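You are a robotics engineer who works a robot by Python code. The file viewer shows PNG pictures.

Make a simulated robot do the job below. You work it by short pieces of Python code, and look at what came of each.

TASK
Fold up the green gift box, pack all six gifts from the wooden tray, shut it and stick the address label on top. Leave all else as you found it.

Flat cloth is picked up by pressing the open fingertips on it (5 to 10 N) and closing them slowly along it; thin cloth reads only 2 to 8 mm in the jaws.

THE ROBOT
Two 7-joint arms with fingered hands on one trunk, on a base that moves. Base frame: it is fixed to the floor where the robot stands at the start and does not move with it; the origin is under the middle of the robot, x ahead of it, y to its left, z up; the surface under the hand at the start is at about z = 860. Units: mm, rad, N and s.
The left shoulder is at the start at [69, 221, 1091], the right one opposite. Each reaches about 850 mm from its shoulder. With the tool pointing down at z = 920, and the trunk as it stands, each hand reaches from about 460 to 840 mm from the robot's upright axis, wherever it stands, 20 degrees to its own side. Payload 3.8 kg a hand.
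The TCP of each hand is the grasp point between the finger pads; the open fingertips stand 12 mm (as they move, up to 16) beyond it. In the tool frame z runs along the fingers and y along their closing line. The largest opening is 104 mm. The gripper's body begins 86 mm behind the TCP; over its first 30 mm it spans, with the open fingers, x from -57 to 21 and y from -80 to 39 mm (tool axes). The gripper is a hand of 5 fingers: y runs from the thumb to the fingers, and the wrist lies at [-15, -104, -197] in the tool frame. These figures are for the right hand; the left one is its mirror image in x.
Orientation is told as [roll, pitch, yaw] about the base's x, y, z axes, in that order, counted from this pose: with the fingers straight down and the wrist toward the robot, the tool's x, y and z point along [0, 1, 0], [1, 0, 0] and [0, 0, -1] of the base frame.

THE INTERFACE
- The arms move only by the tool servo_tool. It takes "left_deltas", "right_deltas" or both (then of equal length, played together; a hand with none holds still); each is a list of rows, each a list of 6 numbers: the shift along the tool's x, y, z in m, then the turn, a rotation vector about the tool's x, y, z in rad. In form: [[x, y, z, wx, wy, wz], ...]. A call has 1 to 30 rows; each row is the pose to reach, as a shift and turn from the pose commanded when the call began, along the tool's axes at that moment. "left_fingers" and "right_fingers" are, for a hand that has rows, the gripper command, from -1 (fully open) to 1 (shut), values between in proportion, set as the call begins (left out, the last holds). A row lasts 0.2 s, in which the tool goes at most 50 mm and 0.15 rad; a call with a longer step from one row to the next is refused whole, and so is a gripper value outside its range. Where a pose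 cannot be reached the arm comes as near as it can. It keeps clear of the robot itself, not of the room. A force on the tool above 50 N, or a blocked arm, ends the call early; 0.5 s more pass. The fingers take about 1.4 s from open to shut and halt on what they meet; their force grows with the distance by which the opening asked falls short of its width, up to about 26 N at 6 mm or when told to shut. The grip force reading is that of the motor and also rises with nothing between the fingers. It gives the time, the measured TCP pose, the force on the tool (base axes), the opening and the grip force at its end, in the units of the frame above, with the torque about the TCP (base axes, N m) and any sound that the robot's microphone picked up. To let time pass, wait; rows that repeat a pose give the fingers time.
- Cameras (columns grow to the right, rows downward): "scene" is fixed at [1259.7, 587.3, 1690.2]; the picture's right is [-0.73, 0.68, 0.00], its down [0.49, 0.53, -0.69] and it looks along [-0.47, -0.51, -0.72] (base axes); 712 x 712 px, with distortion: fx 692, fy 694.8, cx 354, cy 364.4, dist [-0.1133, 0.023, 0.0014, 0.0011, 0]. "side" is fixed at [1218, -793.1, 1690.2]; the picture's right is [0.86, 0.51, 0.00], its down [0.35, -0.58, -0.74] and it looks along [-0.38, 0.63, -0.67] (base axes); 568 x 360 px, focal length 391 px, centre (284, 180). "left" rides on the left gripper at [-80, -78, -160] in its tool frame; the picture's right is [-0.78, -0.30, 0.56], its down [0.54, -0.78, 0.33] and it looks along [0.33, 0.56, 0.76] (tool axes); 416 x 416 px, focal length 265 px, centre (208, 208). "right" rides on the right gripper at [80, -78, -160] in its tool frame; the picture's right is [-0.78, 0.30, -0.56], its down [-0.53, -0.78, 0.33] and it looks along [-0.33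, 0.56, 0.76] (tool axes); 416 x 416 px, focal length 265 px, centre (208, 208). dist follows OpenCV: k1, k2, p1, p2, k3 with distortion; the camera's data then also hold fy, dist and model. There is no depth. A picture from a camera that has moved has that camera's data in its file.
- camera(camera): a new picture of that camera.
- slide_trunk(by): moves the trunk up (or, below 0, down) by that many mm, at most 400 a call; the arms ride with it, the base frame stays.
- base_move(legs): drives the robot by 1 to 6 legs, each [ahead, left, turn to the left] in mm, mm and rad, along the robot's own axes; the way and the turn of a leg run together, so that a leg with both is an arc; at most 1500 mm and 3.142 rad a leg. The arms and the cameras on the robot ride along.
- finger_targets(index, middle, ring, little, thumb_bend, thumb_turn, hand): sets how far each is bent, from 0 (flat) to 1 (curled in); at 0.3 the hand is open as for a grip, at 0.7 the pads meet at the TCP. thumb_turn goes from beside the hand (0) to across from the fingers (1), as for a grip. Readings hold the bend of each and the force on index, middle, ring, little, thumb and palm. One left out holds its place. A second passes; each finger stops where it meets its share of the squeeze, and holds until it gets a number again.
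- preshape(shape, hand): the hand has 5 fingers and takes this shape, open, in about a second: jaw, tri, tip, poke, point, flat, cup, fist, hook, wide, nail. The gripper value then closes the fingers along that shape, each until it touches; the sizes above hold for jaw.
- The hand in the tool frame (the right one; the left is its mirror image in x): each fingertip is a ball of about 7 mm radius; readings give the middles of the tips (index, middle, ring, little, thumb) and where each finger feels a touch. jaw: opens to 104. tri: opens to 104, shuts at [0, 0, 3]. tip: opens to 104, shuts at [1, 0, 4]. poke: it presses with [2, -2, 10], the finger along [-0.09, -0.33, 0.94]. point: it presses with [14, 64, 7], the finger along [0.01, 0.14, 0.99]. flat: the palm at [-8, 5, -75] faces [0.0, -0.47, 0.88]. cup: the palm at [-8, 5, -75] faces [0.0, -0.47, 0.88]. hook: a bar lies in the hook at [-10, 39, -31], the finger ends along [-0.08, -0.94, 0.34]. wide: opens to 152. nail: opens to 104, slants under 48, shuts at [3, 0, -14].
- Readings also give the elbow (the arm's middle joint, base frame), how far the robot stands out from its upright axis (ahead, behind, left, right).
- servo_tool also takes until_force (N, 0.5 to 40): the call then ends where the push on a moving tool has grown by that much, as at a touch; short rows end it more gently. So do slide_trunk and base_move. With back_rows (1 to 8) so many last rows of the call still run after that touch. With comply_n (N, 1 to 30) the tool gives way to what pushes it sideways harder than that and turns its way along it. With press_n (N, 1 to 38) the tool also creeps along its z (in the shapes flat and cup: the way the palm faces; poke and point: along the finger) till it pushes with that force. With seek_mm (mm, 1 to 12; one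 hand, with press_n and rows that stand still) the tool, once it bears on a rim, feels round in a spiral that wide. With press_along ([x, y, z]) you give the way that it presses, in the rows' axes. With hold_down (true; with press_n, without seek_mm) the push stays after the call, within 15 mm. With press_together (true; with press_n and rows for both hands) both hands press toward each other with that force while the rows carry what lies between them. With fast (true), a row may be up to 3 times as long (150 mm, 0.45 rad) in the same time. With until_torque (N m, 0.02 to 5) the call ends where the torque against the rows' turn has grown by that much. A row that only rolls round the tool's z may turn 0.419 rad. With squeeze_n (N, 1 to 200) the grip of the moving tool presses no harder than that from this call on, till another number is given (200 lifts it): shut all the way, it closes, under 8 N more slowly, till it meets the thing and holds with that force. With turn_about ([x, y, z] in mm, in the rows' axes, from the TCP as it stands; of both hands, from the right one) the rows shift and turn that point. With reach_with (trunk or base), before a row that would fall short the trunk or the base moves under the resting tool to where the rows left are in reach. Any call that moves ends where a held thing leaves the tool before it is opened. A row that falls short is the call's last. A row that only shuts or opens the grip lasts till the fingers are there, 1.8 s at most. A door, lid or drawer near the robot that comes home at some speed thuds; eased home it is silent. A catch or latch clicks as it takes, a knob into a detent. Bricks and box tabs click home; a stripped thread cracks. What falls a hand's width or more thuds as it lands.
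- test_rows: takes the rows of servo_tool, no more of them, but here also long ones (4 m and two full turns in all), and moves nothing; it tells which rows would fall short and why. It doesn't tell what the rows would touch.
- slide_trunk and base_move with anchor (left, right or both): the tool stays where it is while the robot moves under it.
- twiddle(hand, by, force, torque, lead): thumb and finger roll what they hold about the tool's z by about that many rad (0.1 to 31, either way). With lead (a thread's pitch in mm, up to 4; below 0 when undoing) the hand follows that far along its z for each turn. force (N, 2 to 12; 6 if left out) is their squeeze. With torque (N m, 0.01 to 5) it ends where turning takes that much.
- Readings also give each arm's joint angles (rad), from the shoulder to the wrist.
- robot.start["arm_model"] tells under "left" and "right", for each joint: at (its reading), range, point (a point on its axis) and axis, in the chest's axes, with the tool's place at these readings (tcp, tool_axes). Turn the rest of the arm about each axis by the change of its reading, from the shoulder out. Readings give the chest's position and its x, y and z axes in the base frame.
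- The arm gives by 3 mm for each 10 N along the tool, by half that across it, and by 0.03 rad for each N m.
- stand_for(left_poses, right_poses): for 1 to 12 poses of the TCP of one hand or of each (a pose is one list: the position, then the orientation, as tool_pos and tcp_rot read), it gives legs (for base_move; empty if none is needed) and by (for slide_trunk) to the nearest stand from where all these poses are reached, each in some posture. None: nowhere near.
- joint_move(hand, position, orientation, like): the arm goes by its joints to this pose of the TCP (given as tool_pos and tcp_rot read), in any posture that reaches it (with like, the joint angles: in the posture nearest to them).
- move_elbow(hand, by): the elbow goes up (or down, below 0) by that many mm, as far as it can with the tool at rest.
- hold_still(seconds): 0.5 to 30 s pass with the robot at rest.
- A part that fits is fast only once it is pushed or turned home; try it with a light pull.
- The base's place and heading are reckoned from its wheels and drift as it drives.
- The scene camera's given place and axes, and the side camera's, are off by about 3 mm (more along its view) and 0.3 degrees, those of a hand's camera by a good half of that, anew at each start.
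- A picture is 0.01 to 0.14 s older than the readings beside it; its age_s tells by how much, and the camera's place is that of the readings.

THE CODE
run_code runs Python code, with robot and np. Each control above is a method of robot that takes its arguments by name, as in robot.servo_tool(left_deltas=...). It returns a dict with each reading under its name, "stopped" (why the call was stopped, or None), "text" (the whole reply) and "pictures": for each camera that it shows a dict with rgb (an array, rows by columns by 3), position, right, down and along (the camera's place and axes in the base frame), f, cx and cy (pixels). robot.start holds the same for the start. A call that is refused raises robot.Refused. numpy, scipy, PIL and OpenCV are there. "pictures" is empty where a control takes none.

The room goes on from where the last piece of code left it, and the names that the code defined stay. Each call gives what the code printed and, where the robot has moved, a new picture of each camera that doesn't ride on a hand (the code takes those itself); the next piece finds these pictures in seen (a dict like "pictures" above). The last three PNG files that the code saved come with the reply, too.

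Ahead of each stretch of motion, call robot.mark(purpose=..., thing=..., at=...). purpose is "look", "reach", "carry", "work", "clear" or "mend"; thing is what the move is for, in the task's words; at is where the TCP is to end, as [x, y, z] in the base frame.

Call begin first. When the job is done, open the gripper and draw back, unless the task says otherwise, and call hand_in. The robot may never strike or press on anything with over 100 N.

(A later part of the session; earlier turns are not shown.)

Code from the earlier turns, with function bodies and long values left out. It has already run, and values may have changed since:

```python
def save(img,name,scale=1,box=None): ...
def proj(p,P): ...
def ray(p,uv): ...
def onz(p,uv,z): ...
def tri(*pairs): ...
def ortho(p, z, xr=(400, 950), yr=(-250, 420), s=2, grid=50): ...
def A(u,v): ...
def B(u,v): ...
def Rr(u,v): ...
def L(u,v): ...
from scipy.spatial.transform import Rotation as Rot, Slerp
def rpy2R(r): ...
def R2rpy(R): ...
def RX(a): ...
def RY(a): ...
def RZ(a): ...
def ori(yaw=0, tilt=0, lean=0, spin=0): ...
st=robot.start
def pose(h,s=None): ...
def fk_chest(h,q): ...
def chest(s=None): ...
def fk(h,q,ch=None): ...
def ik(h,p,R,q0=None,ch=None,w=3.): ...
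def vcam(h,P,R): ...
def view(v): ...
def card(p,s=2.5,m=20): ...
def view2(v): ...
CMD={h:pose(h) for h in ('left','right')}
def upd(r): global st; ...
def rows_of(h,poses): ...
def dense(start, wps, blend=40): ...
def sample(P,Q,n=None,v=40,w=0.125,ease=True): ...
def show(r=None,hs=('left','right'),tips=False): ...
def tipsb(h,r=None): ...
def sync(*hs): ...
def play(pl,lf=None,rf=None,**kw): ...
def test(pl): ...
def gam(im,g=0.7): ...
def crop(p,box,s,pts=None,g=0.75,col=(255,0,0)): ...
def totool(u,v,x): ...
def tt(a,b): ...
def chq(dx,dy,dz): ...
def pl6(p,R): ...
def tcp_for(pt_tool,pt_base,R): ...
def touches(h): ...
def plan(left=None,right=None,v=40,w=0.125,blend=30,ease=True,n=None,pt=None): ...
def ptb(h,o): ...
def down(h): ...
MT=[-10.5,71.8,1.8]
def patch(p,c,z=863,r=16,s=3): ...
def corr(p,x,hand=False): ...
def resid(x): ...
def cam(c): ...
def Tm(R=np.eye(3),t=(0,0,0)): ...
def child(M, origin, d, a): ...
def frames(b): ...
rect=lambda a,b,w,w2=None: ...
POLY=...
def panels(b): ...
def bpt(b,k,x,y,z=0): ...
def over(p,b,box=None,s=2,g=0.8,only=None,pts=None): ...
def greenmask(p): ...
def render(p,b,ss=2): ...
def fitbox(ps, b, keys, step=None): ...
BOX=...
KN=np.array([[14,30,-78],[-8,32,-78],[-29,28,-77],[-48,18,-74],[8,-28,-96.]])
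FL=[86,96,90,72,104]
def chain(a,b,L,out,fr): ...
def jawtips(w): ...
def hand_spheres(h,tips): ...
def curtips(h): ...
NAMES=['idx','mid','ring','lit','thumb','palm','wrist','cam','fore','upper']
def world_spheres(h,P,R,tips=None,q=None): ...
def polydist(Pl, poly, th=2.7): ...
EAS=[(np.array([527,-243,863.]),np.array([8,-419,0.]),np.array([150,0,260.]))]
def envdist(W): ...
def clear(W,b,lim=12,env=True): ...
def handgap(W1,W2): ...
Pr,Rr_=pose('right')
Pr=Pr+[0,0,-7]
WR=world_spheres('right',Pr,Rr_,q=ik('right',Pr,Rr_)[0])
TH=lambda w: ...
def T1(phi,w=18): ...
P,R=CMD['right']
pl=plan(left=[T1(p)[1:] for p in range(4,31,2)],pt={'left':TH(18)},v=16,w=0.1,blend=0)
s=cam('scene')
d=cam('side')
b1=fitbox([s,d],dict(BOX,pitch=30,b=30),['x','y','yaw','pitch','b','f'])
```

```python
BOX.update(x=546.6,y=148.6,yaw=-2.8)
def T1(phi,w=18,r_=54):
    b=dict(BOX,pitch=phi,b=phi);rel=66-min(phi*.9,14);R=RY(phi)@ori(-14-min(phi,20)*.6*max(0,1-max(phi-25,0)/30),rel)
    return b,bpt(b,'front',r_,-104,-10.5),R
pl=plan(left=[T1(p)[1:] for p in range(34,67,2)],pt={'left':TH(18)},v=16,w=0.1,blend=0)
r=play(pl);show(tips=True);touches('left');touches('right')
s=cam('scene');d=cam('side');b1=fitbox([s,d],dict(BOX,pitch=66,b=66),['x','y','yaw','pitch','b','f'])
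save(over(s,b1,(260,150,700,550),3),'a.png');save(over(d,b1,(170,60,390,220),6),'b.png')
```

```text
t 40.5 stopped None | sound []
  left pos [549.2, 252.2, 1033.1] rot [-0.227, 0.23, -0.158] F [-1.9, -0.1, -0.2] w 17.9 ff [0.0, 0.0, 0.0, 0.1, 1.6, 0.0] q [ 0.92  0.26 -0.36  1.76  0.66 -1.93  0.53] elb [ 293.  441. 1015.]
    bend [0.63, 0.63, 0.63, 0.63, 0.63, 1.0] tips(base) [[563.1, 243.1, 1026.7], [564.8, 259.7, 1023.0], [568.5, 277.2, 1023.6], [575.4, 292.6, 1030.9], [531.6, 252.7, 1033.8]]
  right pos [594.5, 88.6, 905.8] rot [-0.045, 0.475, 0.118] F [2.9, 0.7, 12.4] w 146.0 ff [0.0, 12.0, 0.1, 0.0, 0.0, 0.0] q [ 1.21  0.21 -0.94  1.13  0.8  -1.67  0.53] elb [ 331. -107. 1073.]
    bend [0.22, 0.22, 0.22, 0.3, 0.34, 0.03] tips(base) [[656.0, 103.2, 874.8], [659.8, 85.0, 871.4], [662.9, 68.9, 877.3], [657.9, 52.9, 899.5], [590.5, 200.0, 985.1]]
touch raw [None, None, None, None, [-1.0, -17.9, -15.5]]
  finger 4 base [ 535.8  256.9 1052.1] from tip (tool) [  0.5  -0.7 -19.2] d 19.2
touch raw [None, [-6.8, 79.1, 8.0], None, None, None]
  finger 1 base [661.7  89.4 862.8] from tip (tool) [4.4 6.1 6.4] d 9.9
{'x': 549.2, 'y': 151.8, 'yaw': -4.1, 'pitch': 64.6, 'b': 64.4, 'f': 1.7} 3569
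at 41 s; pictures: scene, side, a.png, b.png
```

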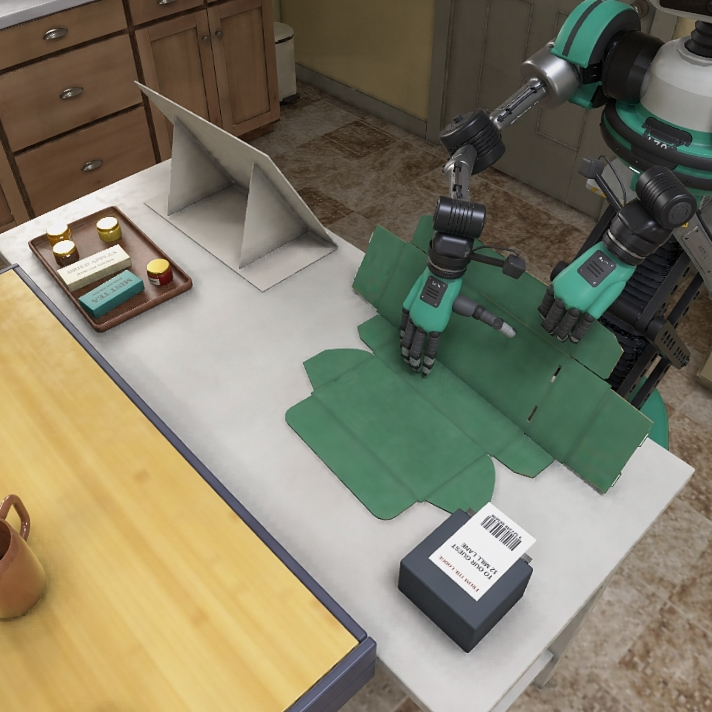

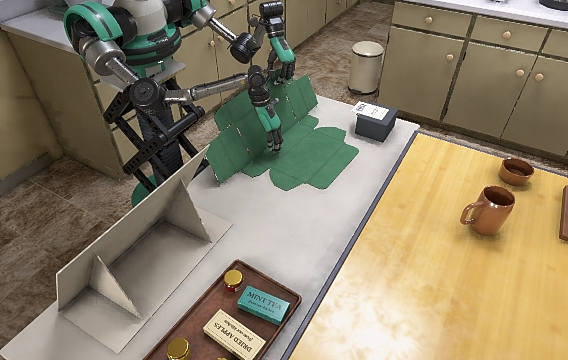

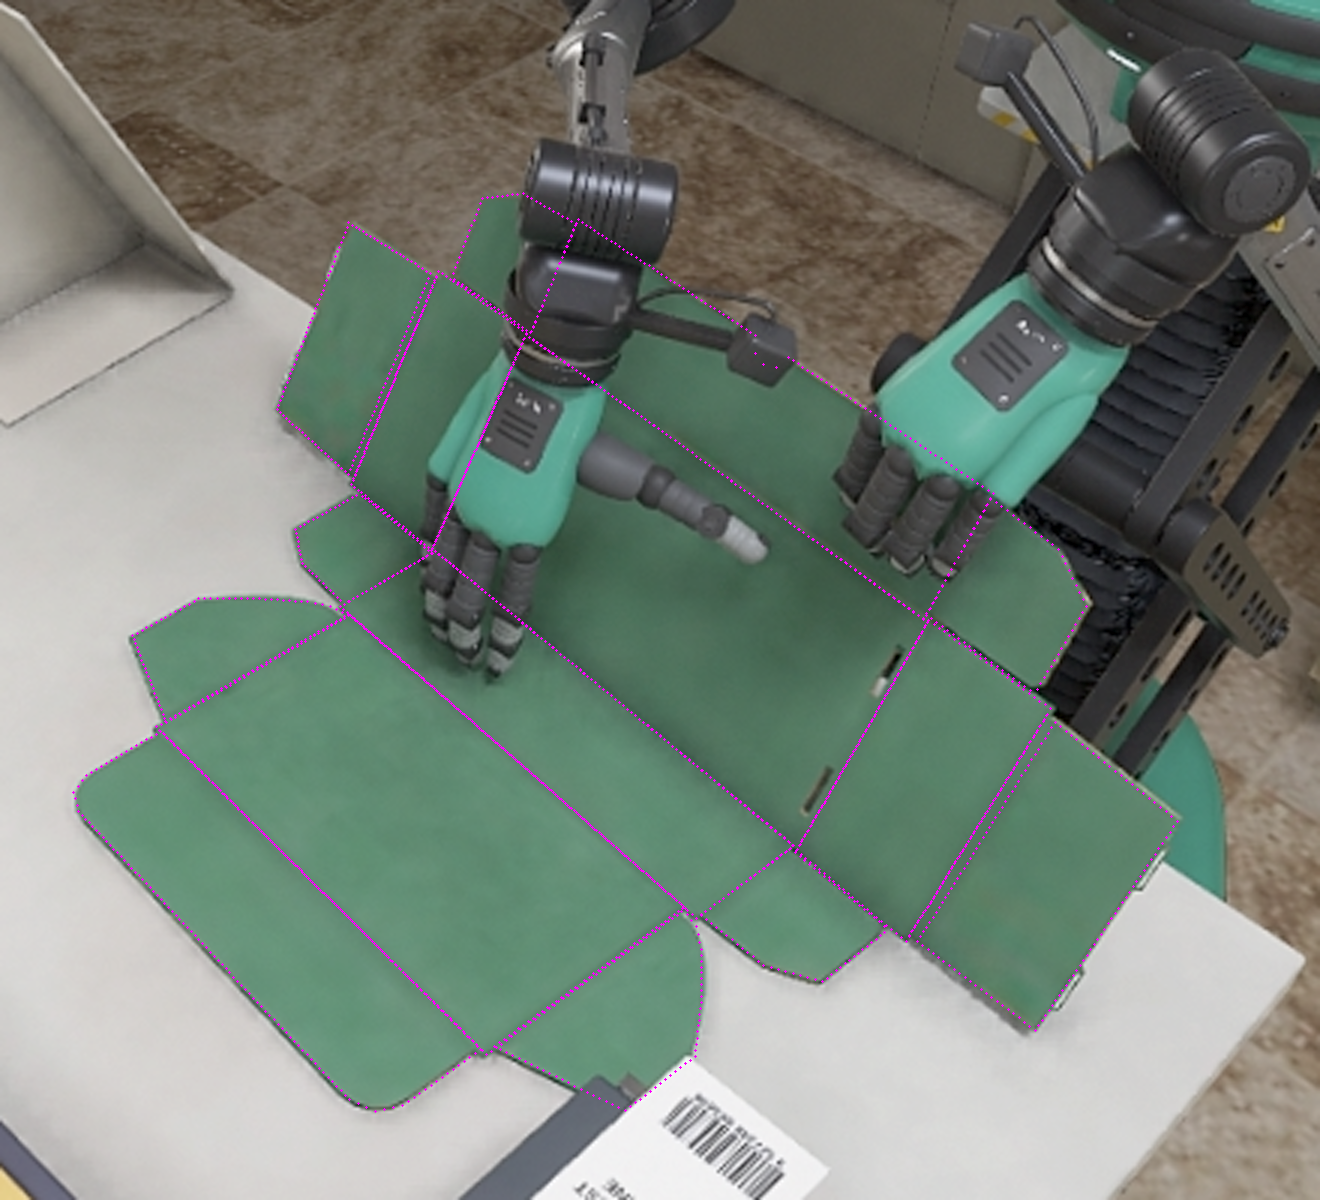

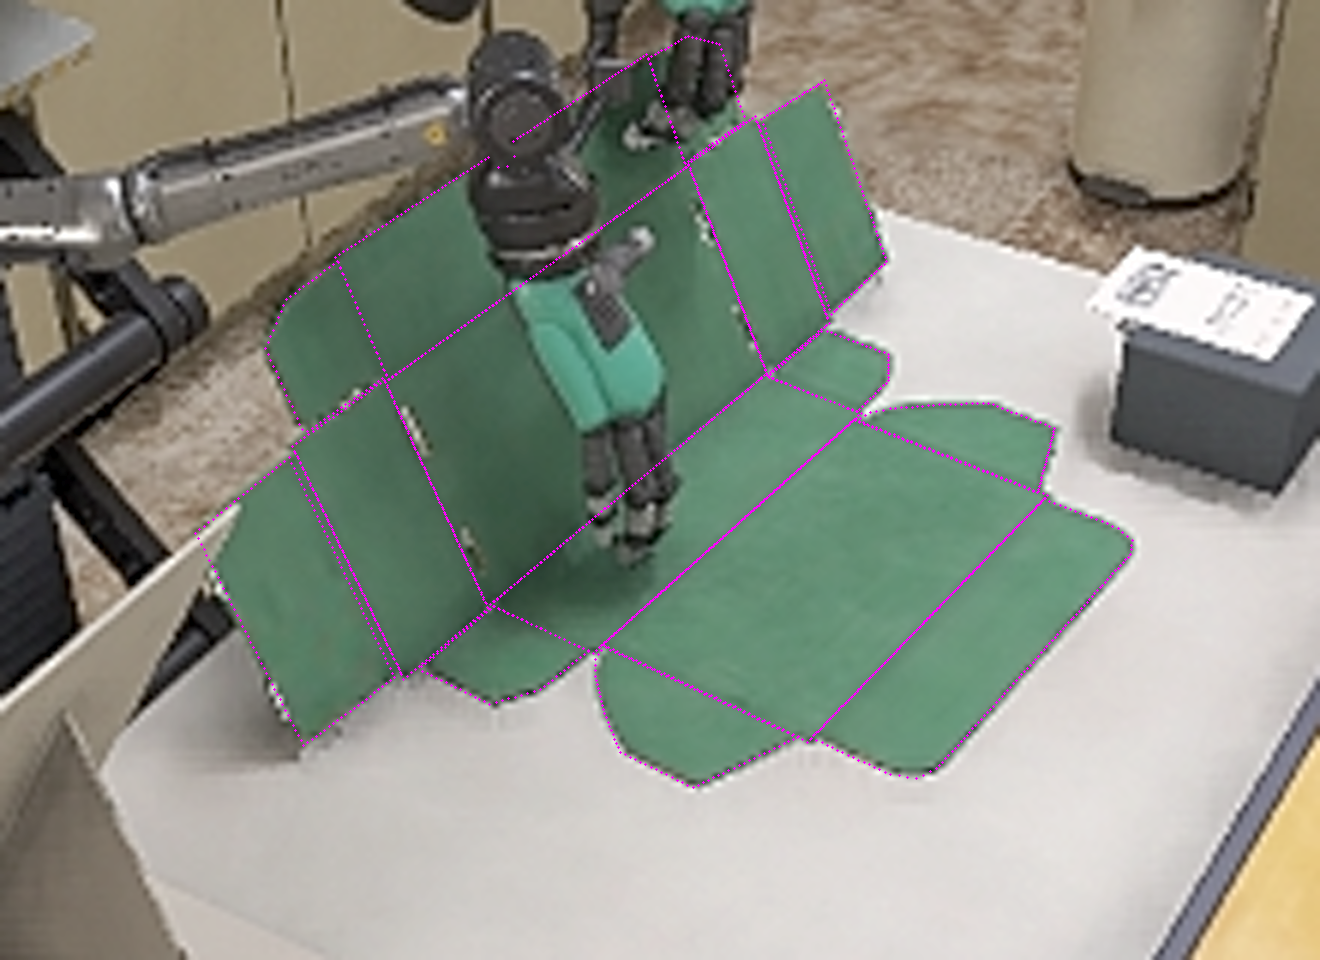

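```python
BOX.update(x=549.2,y=151.8,yaw=-4.1)
def T1(phi,w=18,r_=54):
    b=dict(BOX,pitch=phi,b=phi);rel=66-min(phi*.9,14);R=RY(phi)@ori(-14-min(phi,20)*.6*max(0,1-max(phi-25,0)/30),rel)
    return b,bpt(b,'front',r_,-104,-10.5),R
print(T1(64.6)[1],ptb('left',TH(18)))
pl=plan(left=[T1(p)[1:] for p in range(62,41,-2)],pt={'left':TH(18)},v=18,w=0.1,blend=0)
r=play(pl);show(tips=True);touches('left');touches('right')
s=cam('scene');d=cam('side');b1=fitbox([s,d],dict(BOX,pitch=43,b=43),['x','y','yaw','pitch','b','f'])
```

```text
[ 533.92  257.16 1032.84] [ 533.11  253.38 1035.04]
t 42.5 stopped None | sound []
  left pos [491.8, 257.8, 988.3] rot [-0.226, -0.198, -0.212] F [-0.5, 0.1, 0.1] w 18.4 ff [0.0, 0.0, 0.0, 0.0, 0.6, 0.1] q [ 0.39  0.51 -0.29  2.31  0.56 -1.46  0.53] elb [169. 508. 948.]
    bend [0.63, 0.63, 0.63, 0.63, 0.63, 1.0] tips(base) [[506.4, 247.7, 988.8], [510.6, 263.9, 985.0], [514.9, 281.2, 986.0], [519.3, 296.9, 994.5], [476.6, 261.7, 981.5]]
  right pos [594.3, 87.4, 904.3] rot [-0.045, 0.482, 0.116] F [3.7, -0.7, 7.4] w 146.0 ff [0.0, 8.1, 0.0, 0.0, 0.0, 0.0] q [ 1.21  0.21 -0.95  1.13  0.8  -1.67  0.53] elb [ 332. -104. 1073.]
    bend [0.22, 0.22, 0.22, 0.3, 0.34, 0.03] tips(base) [[655.6, 101.9, 872.9], [660.4, 85.0, 872.0], [662.5, 67.5, 875.3], [657.6, 51.6, 897.5], [591.1, 198.9, 983.5]]
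touch raw [None, None, None, None, [1.0, -17.2, -15.0]]
  finger 4 base [473.5 266.2 999. ] from tip (tool) [ -0.4  -0.5 -18.4] d 18.4
touch raw [None, [-6.5, 77.9, 5.9], None, None, None]
  finger 1 base [661.1  88.4 863.2] from tip (tool) [3.6 5.  7.1] d 9.4
{'x': 550.6, 'y': 153.0, 'yaw': -4.6, 'pitch': 42.8, 'b': 42.9, 'f': 2.0} 3683
at 42 s; pictures: scene, side
```

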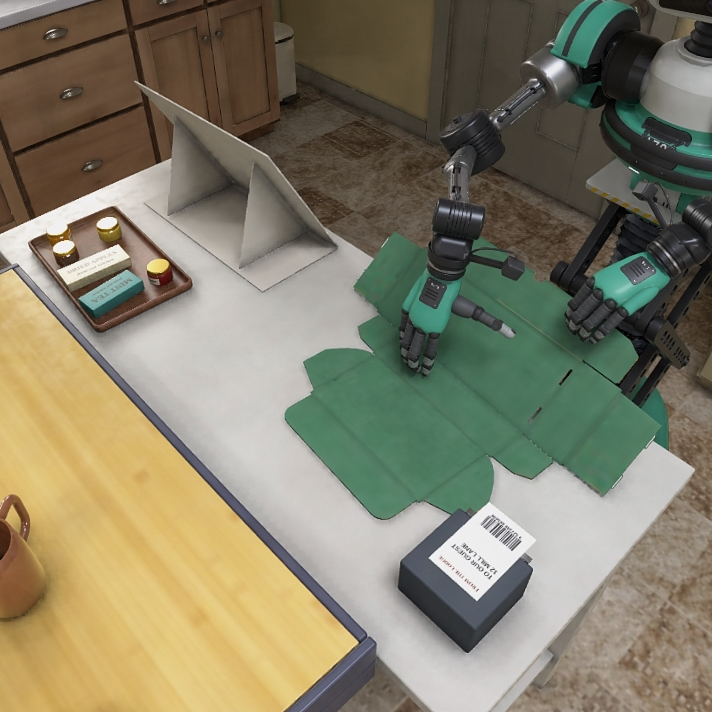

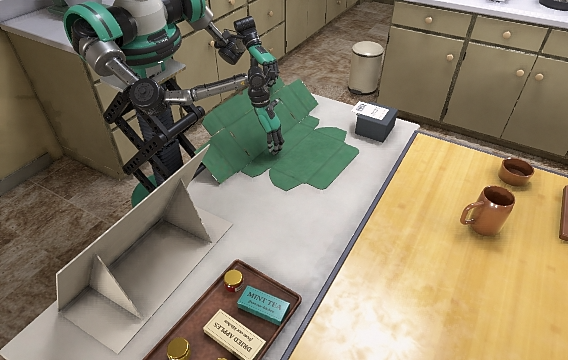

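```python
BOX.update(x=550.6,y=153.0,yaw=-4.6)
r=upd(robot.finger_targets(hand='right',thumb_bend=0.0))
show(tips=True);print(r['right_fingertips'],r.get('right_still pressing with'))
```

```text
t 43.8 stopped None | sound []
  left pos [491.0, 259.0, 989.4] rot [-0.226, -0.195, -0.211] F [-1.5, -0.5, -0.5] w 18.5 ff [0.1, 0.0, 0.0, 0.1, 0.8, 0.0] q [ 0.39  0.51 -0.29  2.31  0.56 -1.47  0.53] elb [169. 506. 951.]
    bend [0.63, 0.63, 0.63, 0.63, 0.62, 1.0] tips(base) [[505.6, 248.9, 989.8], [509.8, 265.1, 986.1], [514.1, 282.4, 987.0], [518.5, 298.2, 995.5], [474.0, 262.5, 983.1]]
  right pos [594.4, 87.6, 904.7] rot [-0.046, 0.478, 0.116] F [2.9, -0.8, 10.5] w 160.0 ff [0.1, 10.9, 0.0, 0.0, 0.0, 0.1] q [ 1.2   0.21 -0.95  1.13  0.8  -1.67  0.54] elb [ 329. -106. 1076.]
    bend [0.22, 0.22, 0.22, 0.3, 0.05, 0.0] tips(base) [[655.8, 102.1, 873.5], [660.7, 84.8, 870.8], [662.7, 67.8, 876.0], [657.8, 51.8, 898.2], [580.8, 198.8, 999.9]]
[[7.2, 70.0, -1.5], [-10.5, 73.8, 0.4], [-27.8, 71.4, -3.4], [-43.8, 55.2, -19.3], [108.0, -44.4, -89.3]] None
at 44 s; pictures: scene, side
```

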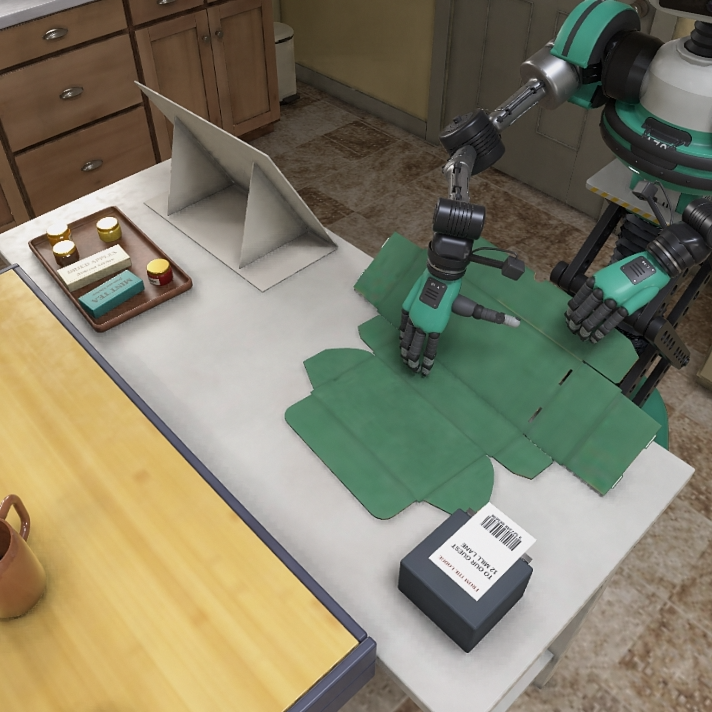

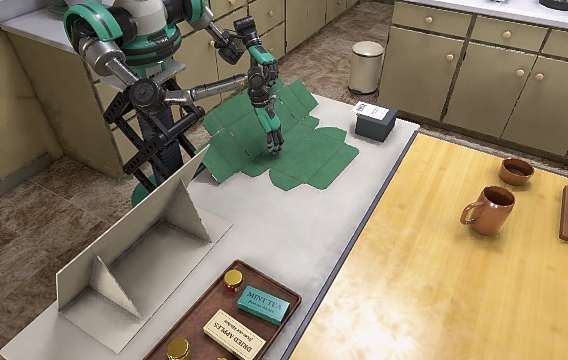

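```python
G=dict(BOX,x=546,y=150,yaw=0,pitch=0,b=30,f=0)
def front_pose(th,b0,w=18,yawL=-35,v=-108,r_=58):
    b=dict(b0,f=th);tilt=np.interp(th,[0,30,90,128],[58,38,8,-5]);R=ori(np.interp(th,[0,30],[-20,yawL]),tilt)
    return b,bpt(b,'front',r_,v,-10),R
for yawR,tiltR,xt,yt in [(35,-12,540,140),(45,-10,540,140),(30,-5,545,135),(40,-20,535,140)]:
    Rh=ori(yawR,tiltR,-3);Ph=tcp_for(MT,[xt,yt,870.5],Rh);q,e,_,m=ik('right',Ph,Rh);WR=world_spheres('right',Ph,Rh,q=q)
    print('R',yawR,tiltR,round(e),round(m,2),'|',clear(WR,dict(G,f=128),12,False),'|',clear(WR,dict(G,f=92,b=125,lid=3),12,False))
    gs=[]
    for th in (0,30,60,90,110,128):
        b,t,R=front_pose(th,G);P=tcp_for(TH(18),t,R);q,e,_,m=ik('left',P,R);WL=world_spheres('left',P,R,jawtips(18),q);gs.append(handgap(WR,WL))
        if yawR==35:print('   ',th,P.round(),round(e),round(m,2),clear(WL,b,5))
    print('  gaps',gs)
```

```text
R 35 -12 0 0.48 | idx-front:-6 mid-base:2 idx-base:4 ring-base:7 mid-front:10 | wrist-tuck:-23 fore-tuck:-7 mid-base:2 palm-lid:2 palm-tuck:3 idx-base:4 lit-lid:5 ring-base:7 ring-lid:7
    0 [425. 256. 869.] 0 0.31 thumb-front:-1
    30 [431. 251. 896.] 0 0.11 thumb-front:0
    60 [451. 250. 918.] 0 0.1 thumb-front:0
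    90 [480. 249. 926.] 0 0.26 thumb-front:0
    110 [501. 248. 924.] 0 0.41 thumb-front:0
    128 [518. 248. 916.] 0 0.42 thumb-front:0 idx-front:4
  gaps [67, 48, 57, 52, 36, 34]
R 45 -10 0 0.55 | idx-front:-9 mid-base:2 idx-base:4 ring-base:7 mid-front:8 | wrist-tuck:-29 fore-tuck:-16 palm-lid:-2 palm-tuck:-2 lit-lid:1 mid-base:2 idx-base:4 wrist-lid:4 ring-lid:5
  gaps [90, 79, 79, 64, 63, 62]
R 30 -5 0 0.47 | idx-front:-5 mid-base:2 idx-base:4 ring-base:7 mid-front:9 | mid-base:2 wrist-tuck:2 idx-base:4 fore-tuck:7 ring-base:7 lit-lid:10 palm-lid:11
  gaps [60, 49, 62, 54, 47, 49]
R 40 -20 0 0.36 | idx-front:-7 mid-base:2 idx-base:4 ring-base:7 | wrist-tuck:-34 palm-tuck:-16 palm-lid:-15 fore-tuck:-7 lit-lid:-5 cam-tuck:0 ring-lid:0 mid-base:2 idx-base:4
  gaps [75, 51, 53, 51, 30, 20]
at 44 s; pictures: none, as the robot has not moved
```

```python
for yawR,tiltR,lean,xt,yt in [(35,-25,-5,538,135),(40,-25,0,540,135),(35,-20,0,543,135),(30,-25,0,536,128),(35,-28,-8,536,130)]:
    Rh=ori(yawR,tiltR,lean);Ph=tcp_for(MT,[xt,yt,870.5],Rh);q,e,_,m=ik('right',Ph,Rh);WR=world_spheres('right',Ph,Rh,q=q);gs=[]
    for th in (0,30,60,90,110,128):
        b,t,R=front_pose(th,G,yawL=-40);P=tcp_for(TH(18),t,R);q,e2,_,m2=ik('left',P,R);WL=world_spheres('left',P,R,jawtips(18),q);gs.append(handgap(WR,WL))
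    print('R',yawR,tiltR,lean,round(e),round(m,2),'|',clear(WR,dict(G,f=128),14,False),'gaps',gs)
```

```text
R 35 -25 -5 0 0.25 | idx-front:-2 mid-base:1 idx-base:3 ring-base:7 gaps [69, 36, 30, 47, 22, 2]
R 40 -25 0 0 0.29 | mid-base:1 idx-front:2 idx-base:5 ring-base:6 gaps [90, 59, 44, 56, 48, 27]
R 35 -20 0 0 0.36 | idx-front:2 mid-base:2 idx-base:5 ring-base:6 gaps [83, 53, 41, 58, 46, 27]
R 30 -25 0 0 0.26 | idx-front:-2 mid-base:1 idx-base:5 ring-base:6 gaps [83, 47, 28, 49, 40, 16]
R 35 -28 -8 0 0.18 | idx-front:-3 mid-base:1 idx-base:2 ring-base:8 gaps [63, 31, 27, 45, 13, -9]
at 44 s; pictures: none, as the robot has not moved
```

```python
def sstep(t): t=np.clip(t,0,1);return t*t*(3-2*t)
def along(h,wps,ts,pt=(0,0,0),blend=20,start=None):
    o=np.asarray(pt,float);s0=start or CMD[h];P,Q=dense((s0[0]+s0[1]@o,s0[1]),wps,blend);P=P-Q.apply(o)
    d=np.maximum(np.linalg.norm(np.diff(P,axis=0),axis=1),300*(Q[:-1].inv()*Q[1:]).magnitude())+1e-9;s=np.r_[0,np.cumsum(d)];s/=s[-1]
    ts=np.clip(ts,0,1);return list(zip(np.stack([np.interp(ts,s,P[:,k]) for k in range(3)],1),Slerp(s,Q)(ts).as_matrix()))
def steps(pl):
    for h in pl:
        seq=[CMD[h]]+pl[h];print(h,'max step',round(max(np.linalg.norm(a[0]-b[0]) for a,b in zip(seq,seq[1:])),1),round(max(Rot.from_matrix(a[1].T@b[1]).magnitude() for a,b in zip(seq,seq[1:])),3))
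sync();bn=dict(BOX,pitch=42.8,b=42.8,f=2)
P,R=CMD['left'];rel=np.linalg.inv(frames(bn)['front'])@Tm(R,P);print(rel[:3,3])
N=20;Ls=[];Bs=[]
for i in range(1,N+1):
    t=sstep(i/N*.85+.075*1) ;t=(t-sstep(.075))/(sstep(.925)-sstep(.075));phi=42.8*(1-t);k=sstep((31-phi)/28)
    b=dict(bn,pitch=phi,b=max(phi,31),x=550.6+k*(545-550.6),y=153+k*(150-153),yaw=-4.6+k*5.6)
    relk=rel.copy();relk[2,3]=rel[2,3]+(-1.4-rel[2,3])*min(1,i/3);M=frames(b)['front']@relk
    Ls.append((M[:3,3],RY(-6*k)@M[:3,:3]));Bs.append(b)
print([round(b['pitch']) for b in Bs])
Rh=ori(38,-22,3);m0=ptb('right',MT)
Rs=along('right',[(m0+[-4,2,26],CMD['right'][1]),([600,108,918],ori(20,-25,0)),([548,132,897],Rh),([542,135,884],Rh)],sstep((np.arange(1,N+1)-5)/(N-5)),pt=MT)
pl={'left':Ls,'right':Rs};steps(pl)
for i in range(0,N,2):
    WR=world_spheres('right',Rs[i][0]-[0,0,6*(i>5)],Rs[i][1]);WL=world_spheres('left',*Ls[i],jawtips(2));print(i,round(Bs[i]['pitch']),clear(WR,Bs[i],8,False),'gap',handgap(WR,WL))
r=test(pl)
```

```text
[  47.65 -100.88   -2.28]
[42, 40, 39, 37, 35, 32, 30, 27, 24, 21, 19, 16, 13, 11, 8, 6, 4, 2, 1, 0]
left max step 10.3 0.066
right max step 15.6 0.064
0 42 mid-back:1 idx-back:4 ring-back:7 gap 76
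2 39 mid-back:1 idx-back:4 ring-back:7 gap 81
4 35 mid-back:1 idx-back:4 ring-back:7 gap 88
6 30 mid-back:4 idx-back:6 gap 96
8 24  gap 100
10 19  gap 98
12 13  gap 98
14 8  gap 98
16 4  gap 101
18 1  gap 98
20 rows: every row is in reach
left fingertips at the last pose, as now bent (base frame): [[437.0, 240.0, 874.0], [441.0, 256.0, 874.0], [443.0, 274.0, 877.0], [438.0, 290.0, 884.0], [421.0, 250.0, 845.0]]
right fingertips at the last pose, as now bent (base frame): [[528.0, 148.0, 885.0], [540.0, 136.0, 881.0], [551.0, 121.0, 884.0], [556.0, 103.0, 903.0], [416.0, 177.0, 1017.0]]
at 44 s; pictures: scene, side
```

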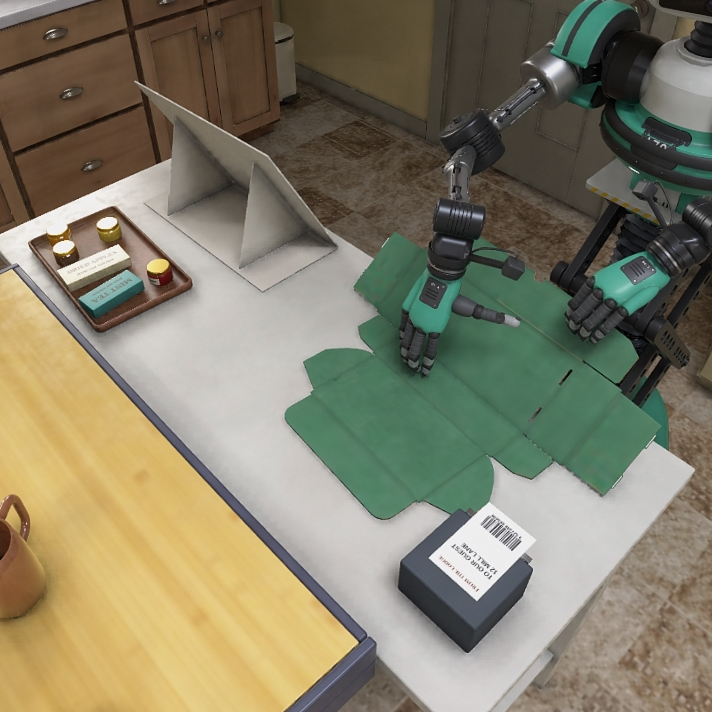

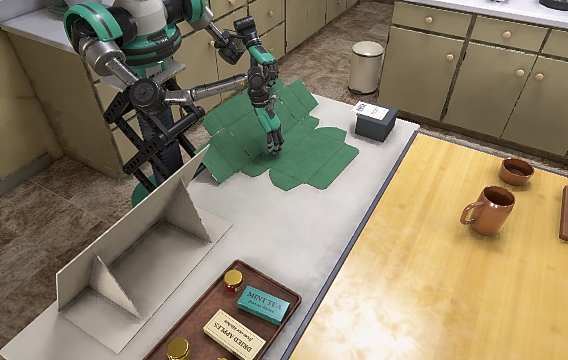

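```python
robot.mark(purpose='work',thing='green gift box',at=list(map(float,Ls[-1][0])))
r=play(pl,lf=1);show(tips=True);touches('left')
s=cam('scene');d=cam('side');b1=fitbox([s,d],dict(BOX,x=545,y=150,yaw=1,pitch=0,b=30),['x','y','yaw','b','lid','f'])
save(over(s,b1,(260,150,700,550),3),'a.png');save(over(d,b1,(170,60,390,220),6),'b.png')
```

```text
t 48.3 stopped None | sound []
  left pos [426.6, 250.2, 866.1] rot [-0.028, -1.05, -0.241] F [-1.7, 1.8, 5.4] w 4.8 ff [3.1, 6.1, 3.9, 0.0, 7.6, 0.0] q [-0.6   0.04 -0.17  2.13 -0.44  0.28  0.36] elb [-101.  378.  948.]
    bend [0.71, 0.7, 0.71, 0.72, 0.65, 1.0] tips(base) [[430.1, 244.3, 868.9], [435.1, 257.9, 868.2], [434.1, 276.1, 868.7], [428.6, 294.3, 873.6], [422.5, 250.9, 852.3]]
  right pos [482.0, 101.4, 910.8] rot [0.075, 0.407, 0.697] F [-0.5, 1.1, -0.5] w 160.5 ff [0.1, 0.1, 0.1, 0.1, 0.0, 0.0] q [ 0.98  0.44 -0.89  1.72  0.97 -1.69  0.29] elb [ 285. -176. 1027.]
    bend [0.22, 0.22, 0.22, 0.3, 0.04, 0.0] tips(base) [[527.4, 148.6, 885.0], [538.4, 135.7, 879.7], [550.6, 122.4, 883.7], [554.7, 103.4, 903.6], [415.3, 176.1, 1016.9]]
touch raw [[-4.5, -0.6, 6.3], [13.9, 3.5, 11.0], [30.2, -0.4, 5.7], None, [-0.3, -15.3, -13.7]]
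  finger 0 base [430.4 244.5 862.5] from tip (tool) [ 0.3 -5.4  3.4] d 6.4
  finger 1 base [441.1 260.6 863.5] from tip (tool) [ 4.3 -1.5  6.7] d 8.1
  finger 2 base [439.1 278.1 862.5] from tip (tool) [ 3.3 -3.2  6.8] d 8.2
  finger 4 base [407.7 254.9 859.6] from tip (tool) [ -0.1  -1.3 -17. ] d 17.0
{'x': 549.9, 'y': 149.3, 'yaw': 0.7, 'b': 24.2, 'lid': -1.7, 'f': 3.1} 3442
at 48 s; pictures: scene, side, a.png, b.png
```

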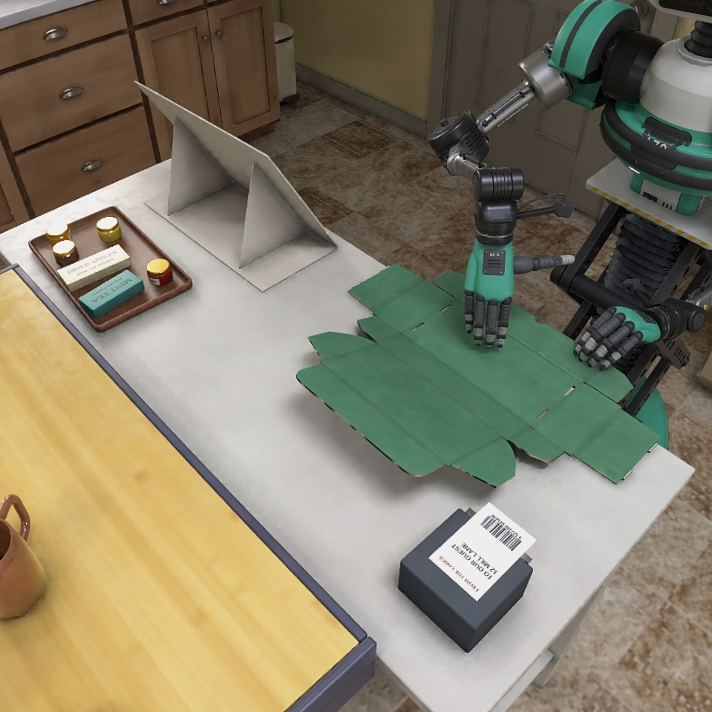

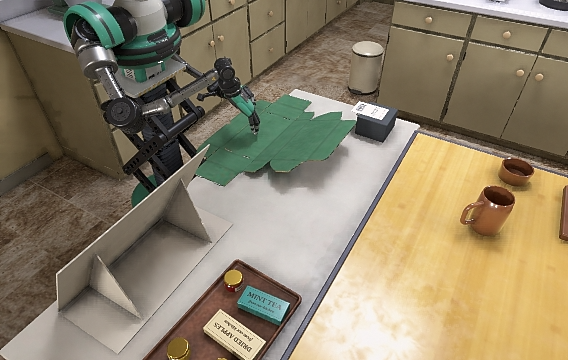

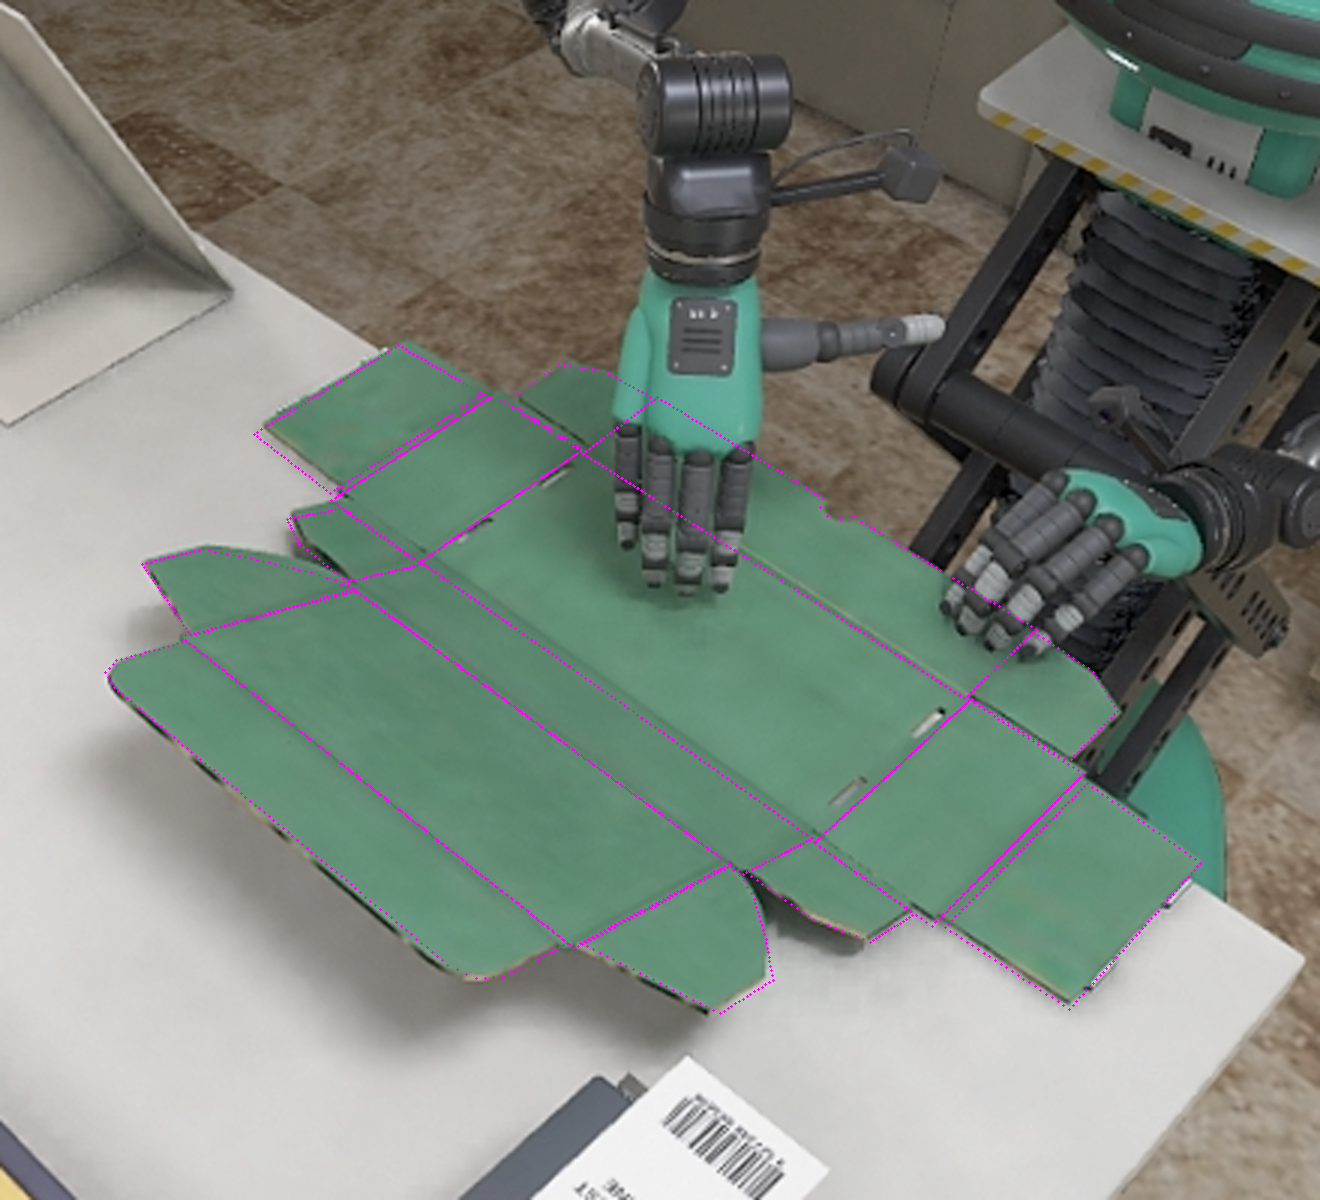

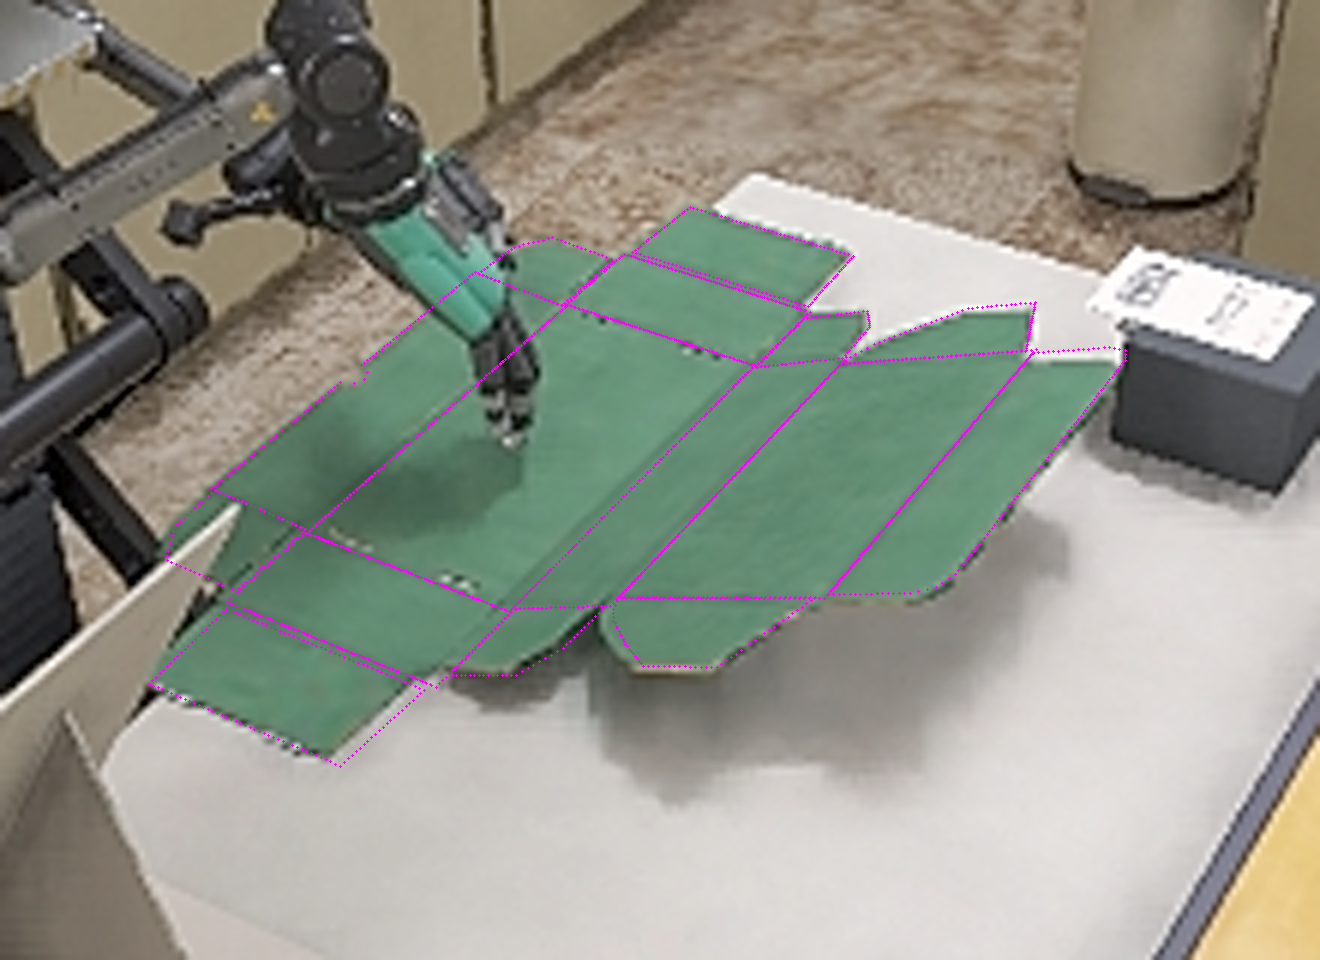

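```python
sync('right');P,R=CMD['right']
robot.mark(purpose='work',thing='green gift box',at=[518,248,916])
r=play({'right':[(P+[1,0,-4],R)]+[(P+[2,0,-6],R)]*4},press_n=15,press_along=down('right'));show(tips=True);touches('right')
s=cam('scene');d=cam('side');BOX=fitbox([s,d],dict(b1,x=547,b=22,lid=0),['x','y','yaw','b','lid','f'])
sync('left')
def front_pose(th,b0,w=18,yawL=-40,v=-106,r_=57):
    b=dict(b0,f=th);tilt=np.interp(th,[0,30,90,128],[58,38,8,-5]);R=ori(np.interp(th,[0,35],[-17,yawL]),tilt)
    return b,bpt(b,'front',r_,v,-10),R
print(ptb('left',TH(18)),front_pose(3,BOX)[1])
pl=plan(left=[front_pose(p,BOX)[1:] for p in range(6,129,4)],pt={'left':TH(18)},v=9,w=0.09,blend=0)
r=test(pl)
```

```text
t 49.8 stopped None | sound []
  left pos [426.2, 249.7, 865.7] rot [-0.022, -1.053, -0.244] F [1.0, 0.9, 5.3] w 4.8 ff [3.4, 5.8, 2.6, 0.0, 6.8, 0.0] q [-0.6   0.03 -0.17  2.12 -0.44  0.28  0.36] elb [-100.  379.  945.]
    bend [0.71, 0.7, 0.71, 0.72, 0.65, 1.0] tips(base) [[429.7, 243.8, 868.5], [435.0, 258.0, 869.0], [434.2, 275.7, 867.5], [428.1, 293.8, 873.3], [422.2, 250.4, 851.9]]
  right pos [484.0, 103.6, 899.2] rot [0.07, 0.374, 0.699] F [-3.4, 0.0, 13.9] w 160.5 ff [0.0, 14.3, 0.0, 0.1, 0.0, 0.0] q [ 0.95  0.45 -0.9   1.73  0.94 -1.64  0.28] elb [ 282. -178. 1026.]
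    bend [0.22, 0.24, 0.22, 0.3, 0.04, 0.0] tips(base) [[529.9, 151.4, 875.5], [540.8, 137.1, 871.1], [553.3, 125.3, 874.5], [556.8, 106.0, 894.1], [414.1, 176.2, 1004.7]]
touch raw [None, [-16.0, 74.0, 7.9], None, None, None]
  finger 1 base [544.1 134.  863.8] from tip (tool) [-5.   3.2  6.3] d 8.7
{'x': 544.9, 'y': 147.9, 'yaw': 0.1, 'b': 18.9, 'lid': 0.8, 'f': 7.0} 3022
[420.55 251.04 849.44] [417.77 253.68 856.  ]
19 rows: every row is in reach
left fingertips at the last pose, as now bent (base frame): [[515.0, 235.0, 909.0], [527.0, 246.0, 907.0], [536.0, 261.0, 911.0], [546.0, 273.0, 923.0], [505.0, 251.0, 910.0]]
at 50 s; pictures: scene, side
```

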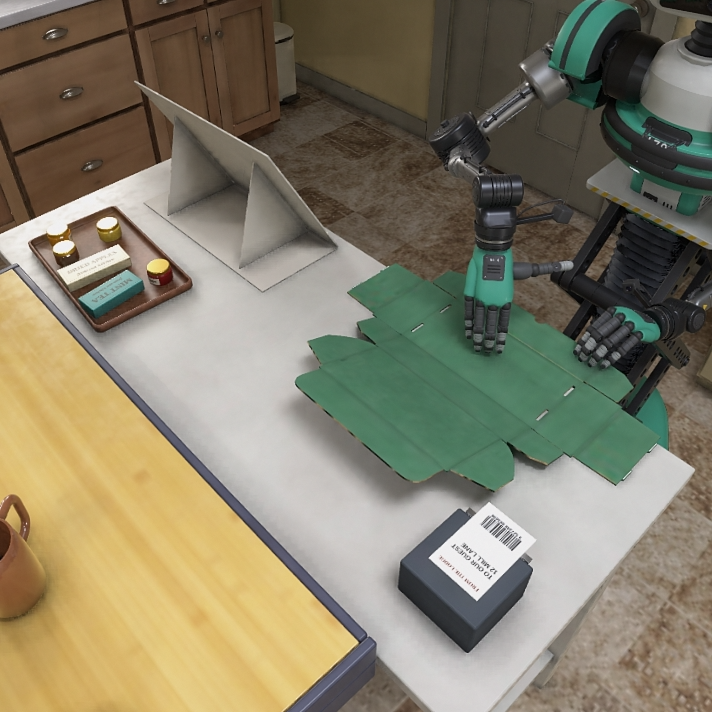

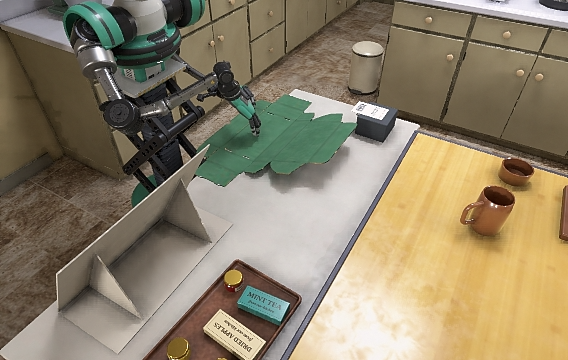

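```python
pl=plan(left=[front_pose(p,BOX)[1:] for p in range(6,63,4)],pt={'left':TH(18)},v=9,w=0.09,blend=0)
r=play(pl,lf=0.65);show(tips=True);touches('left');touches('right')
s=cam('scene');d=cam('side');b1=fitbox([s,d],dict(BOX,f=60),['x','y','yaw','b','f'])
save(over(s,b1,(260,150,700,550),3),'a.png');save(over(d,b1,(170,60,390,220),6),'b.png')
```

```text
t 52.7 stopped None | sound []
  left pos [451.3, 244.3, 913.3] rot [-0.017, -0.368, -0.688] F [-3.7, 1.9, -3.7] w 20.8 ff [0.1, 0.0, 0.0, 0.0, 4.9, 0.0] q [ 0.46  1.13 -0.76  2.34  0.61 -0.66  0.51] elb [ 139.  627. 1062.]
    bend [0.63, 0.62, 0.63, 0.63, 0.6, 1.0] tips(base) [[460.0, 228.7, 915.2], [470.7, 242.6, 915.8], [481.3, 255.5, 918.8], [488.5, 269.1, 930.9], [438.4, 255.0, 905.1]]
  right pos [487.1, 102.0, 898.2] rot [0.063, 0.366, 0.689] F [3.0, -1.3, 14.5] w 160.6 ff [0.0, 13.8, 0.1, 0.0, 0.0, 0.0] q [ 0.96  0.45 -0.9   1.73  0.94 -1.64  0.28] elb [ 281. -178. 1019.]
    bend [0.22, 0.22, 0.22, 0.3, 0.04, 0.0] tips(base) [[533.6, 149.5, 875.0], [546.0, 136.4, 869.4], [556.8, 123.2, 874.2], [560.0, 103.8, 893.9], [416.6, 175.1, 1002.9]]
touch raw [None, None, None, None, [2.9, -16.9, -3.0]]
  finger 4 base [440.2 257.3 910. ] from tip (tool) [ 2.8  1.7 -4.6] d 5.6
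touch raw [None, [-15.4, 77.9, 8.6], None, None, None]
  finger 1 base [550.  134.6 861.4] from tip (tool) [-4.3  4.7  6.5] d 9.1
{'x': 550.4, 'y': 148.6, 'yaw': -2.2, 'b': 18.5, 'f': 62.9} 3587
at 53 s; pictures: scene, side, a.png, b.png
```

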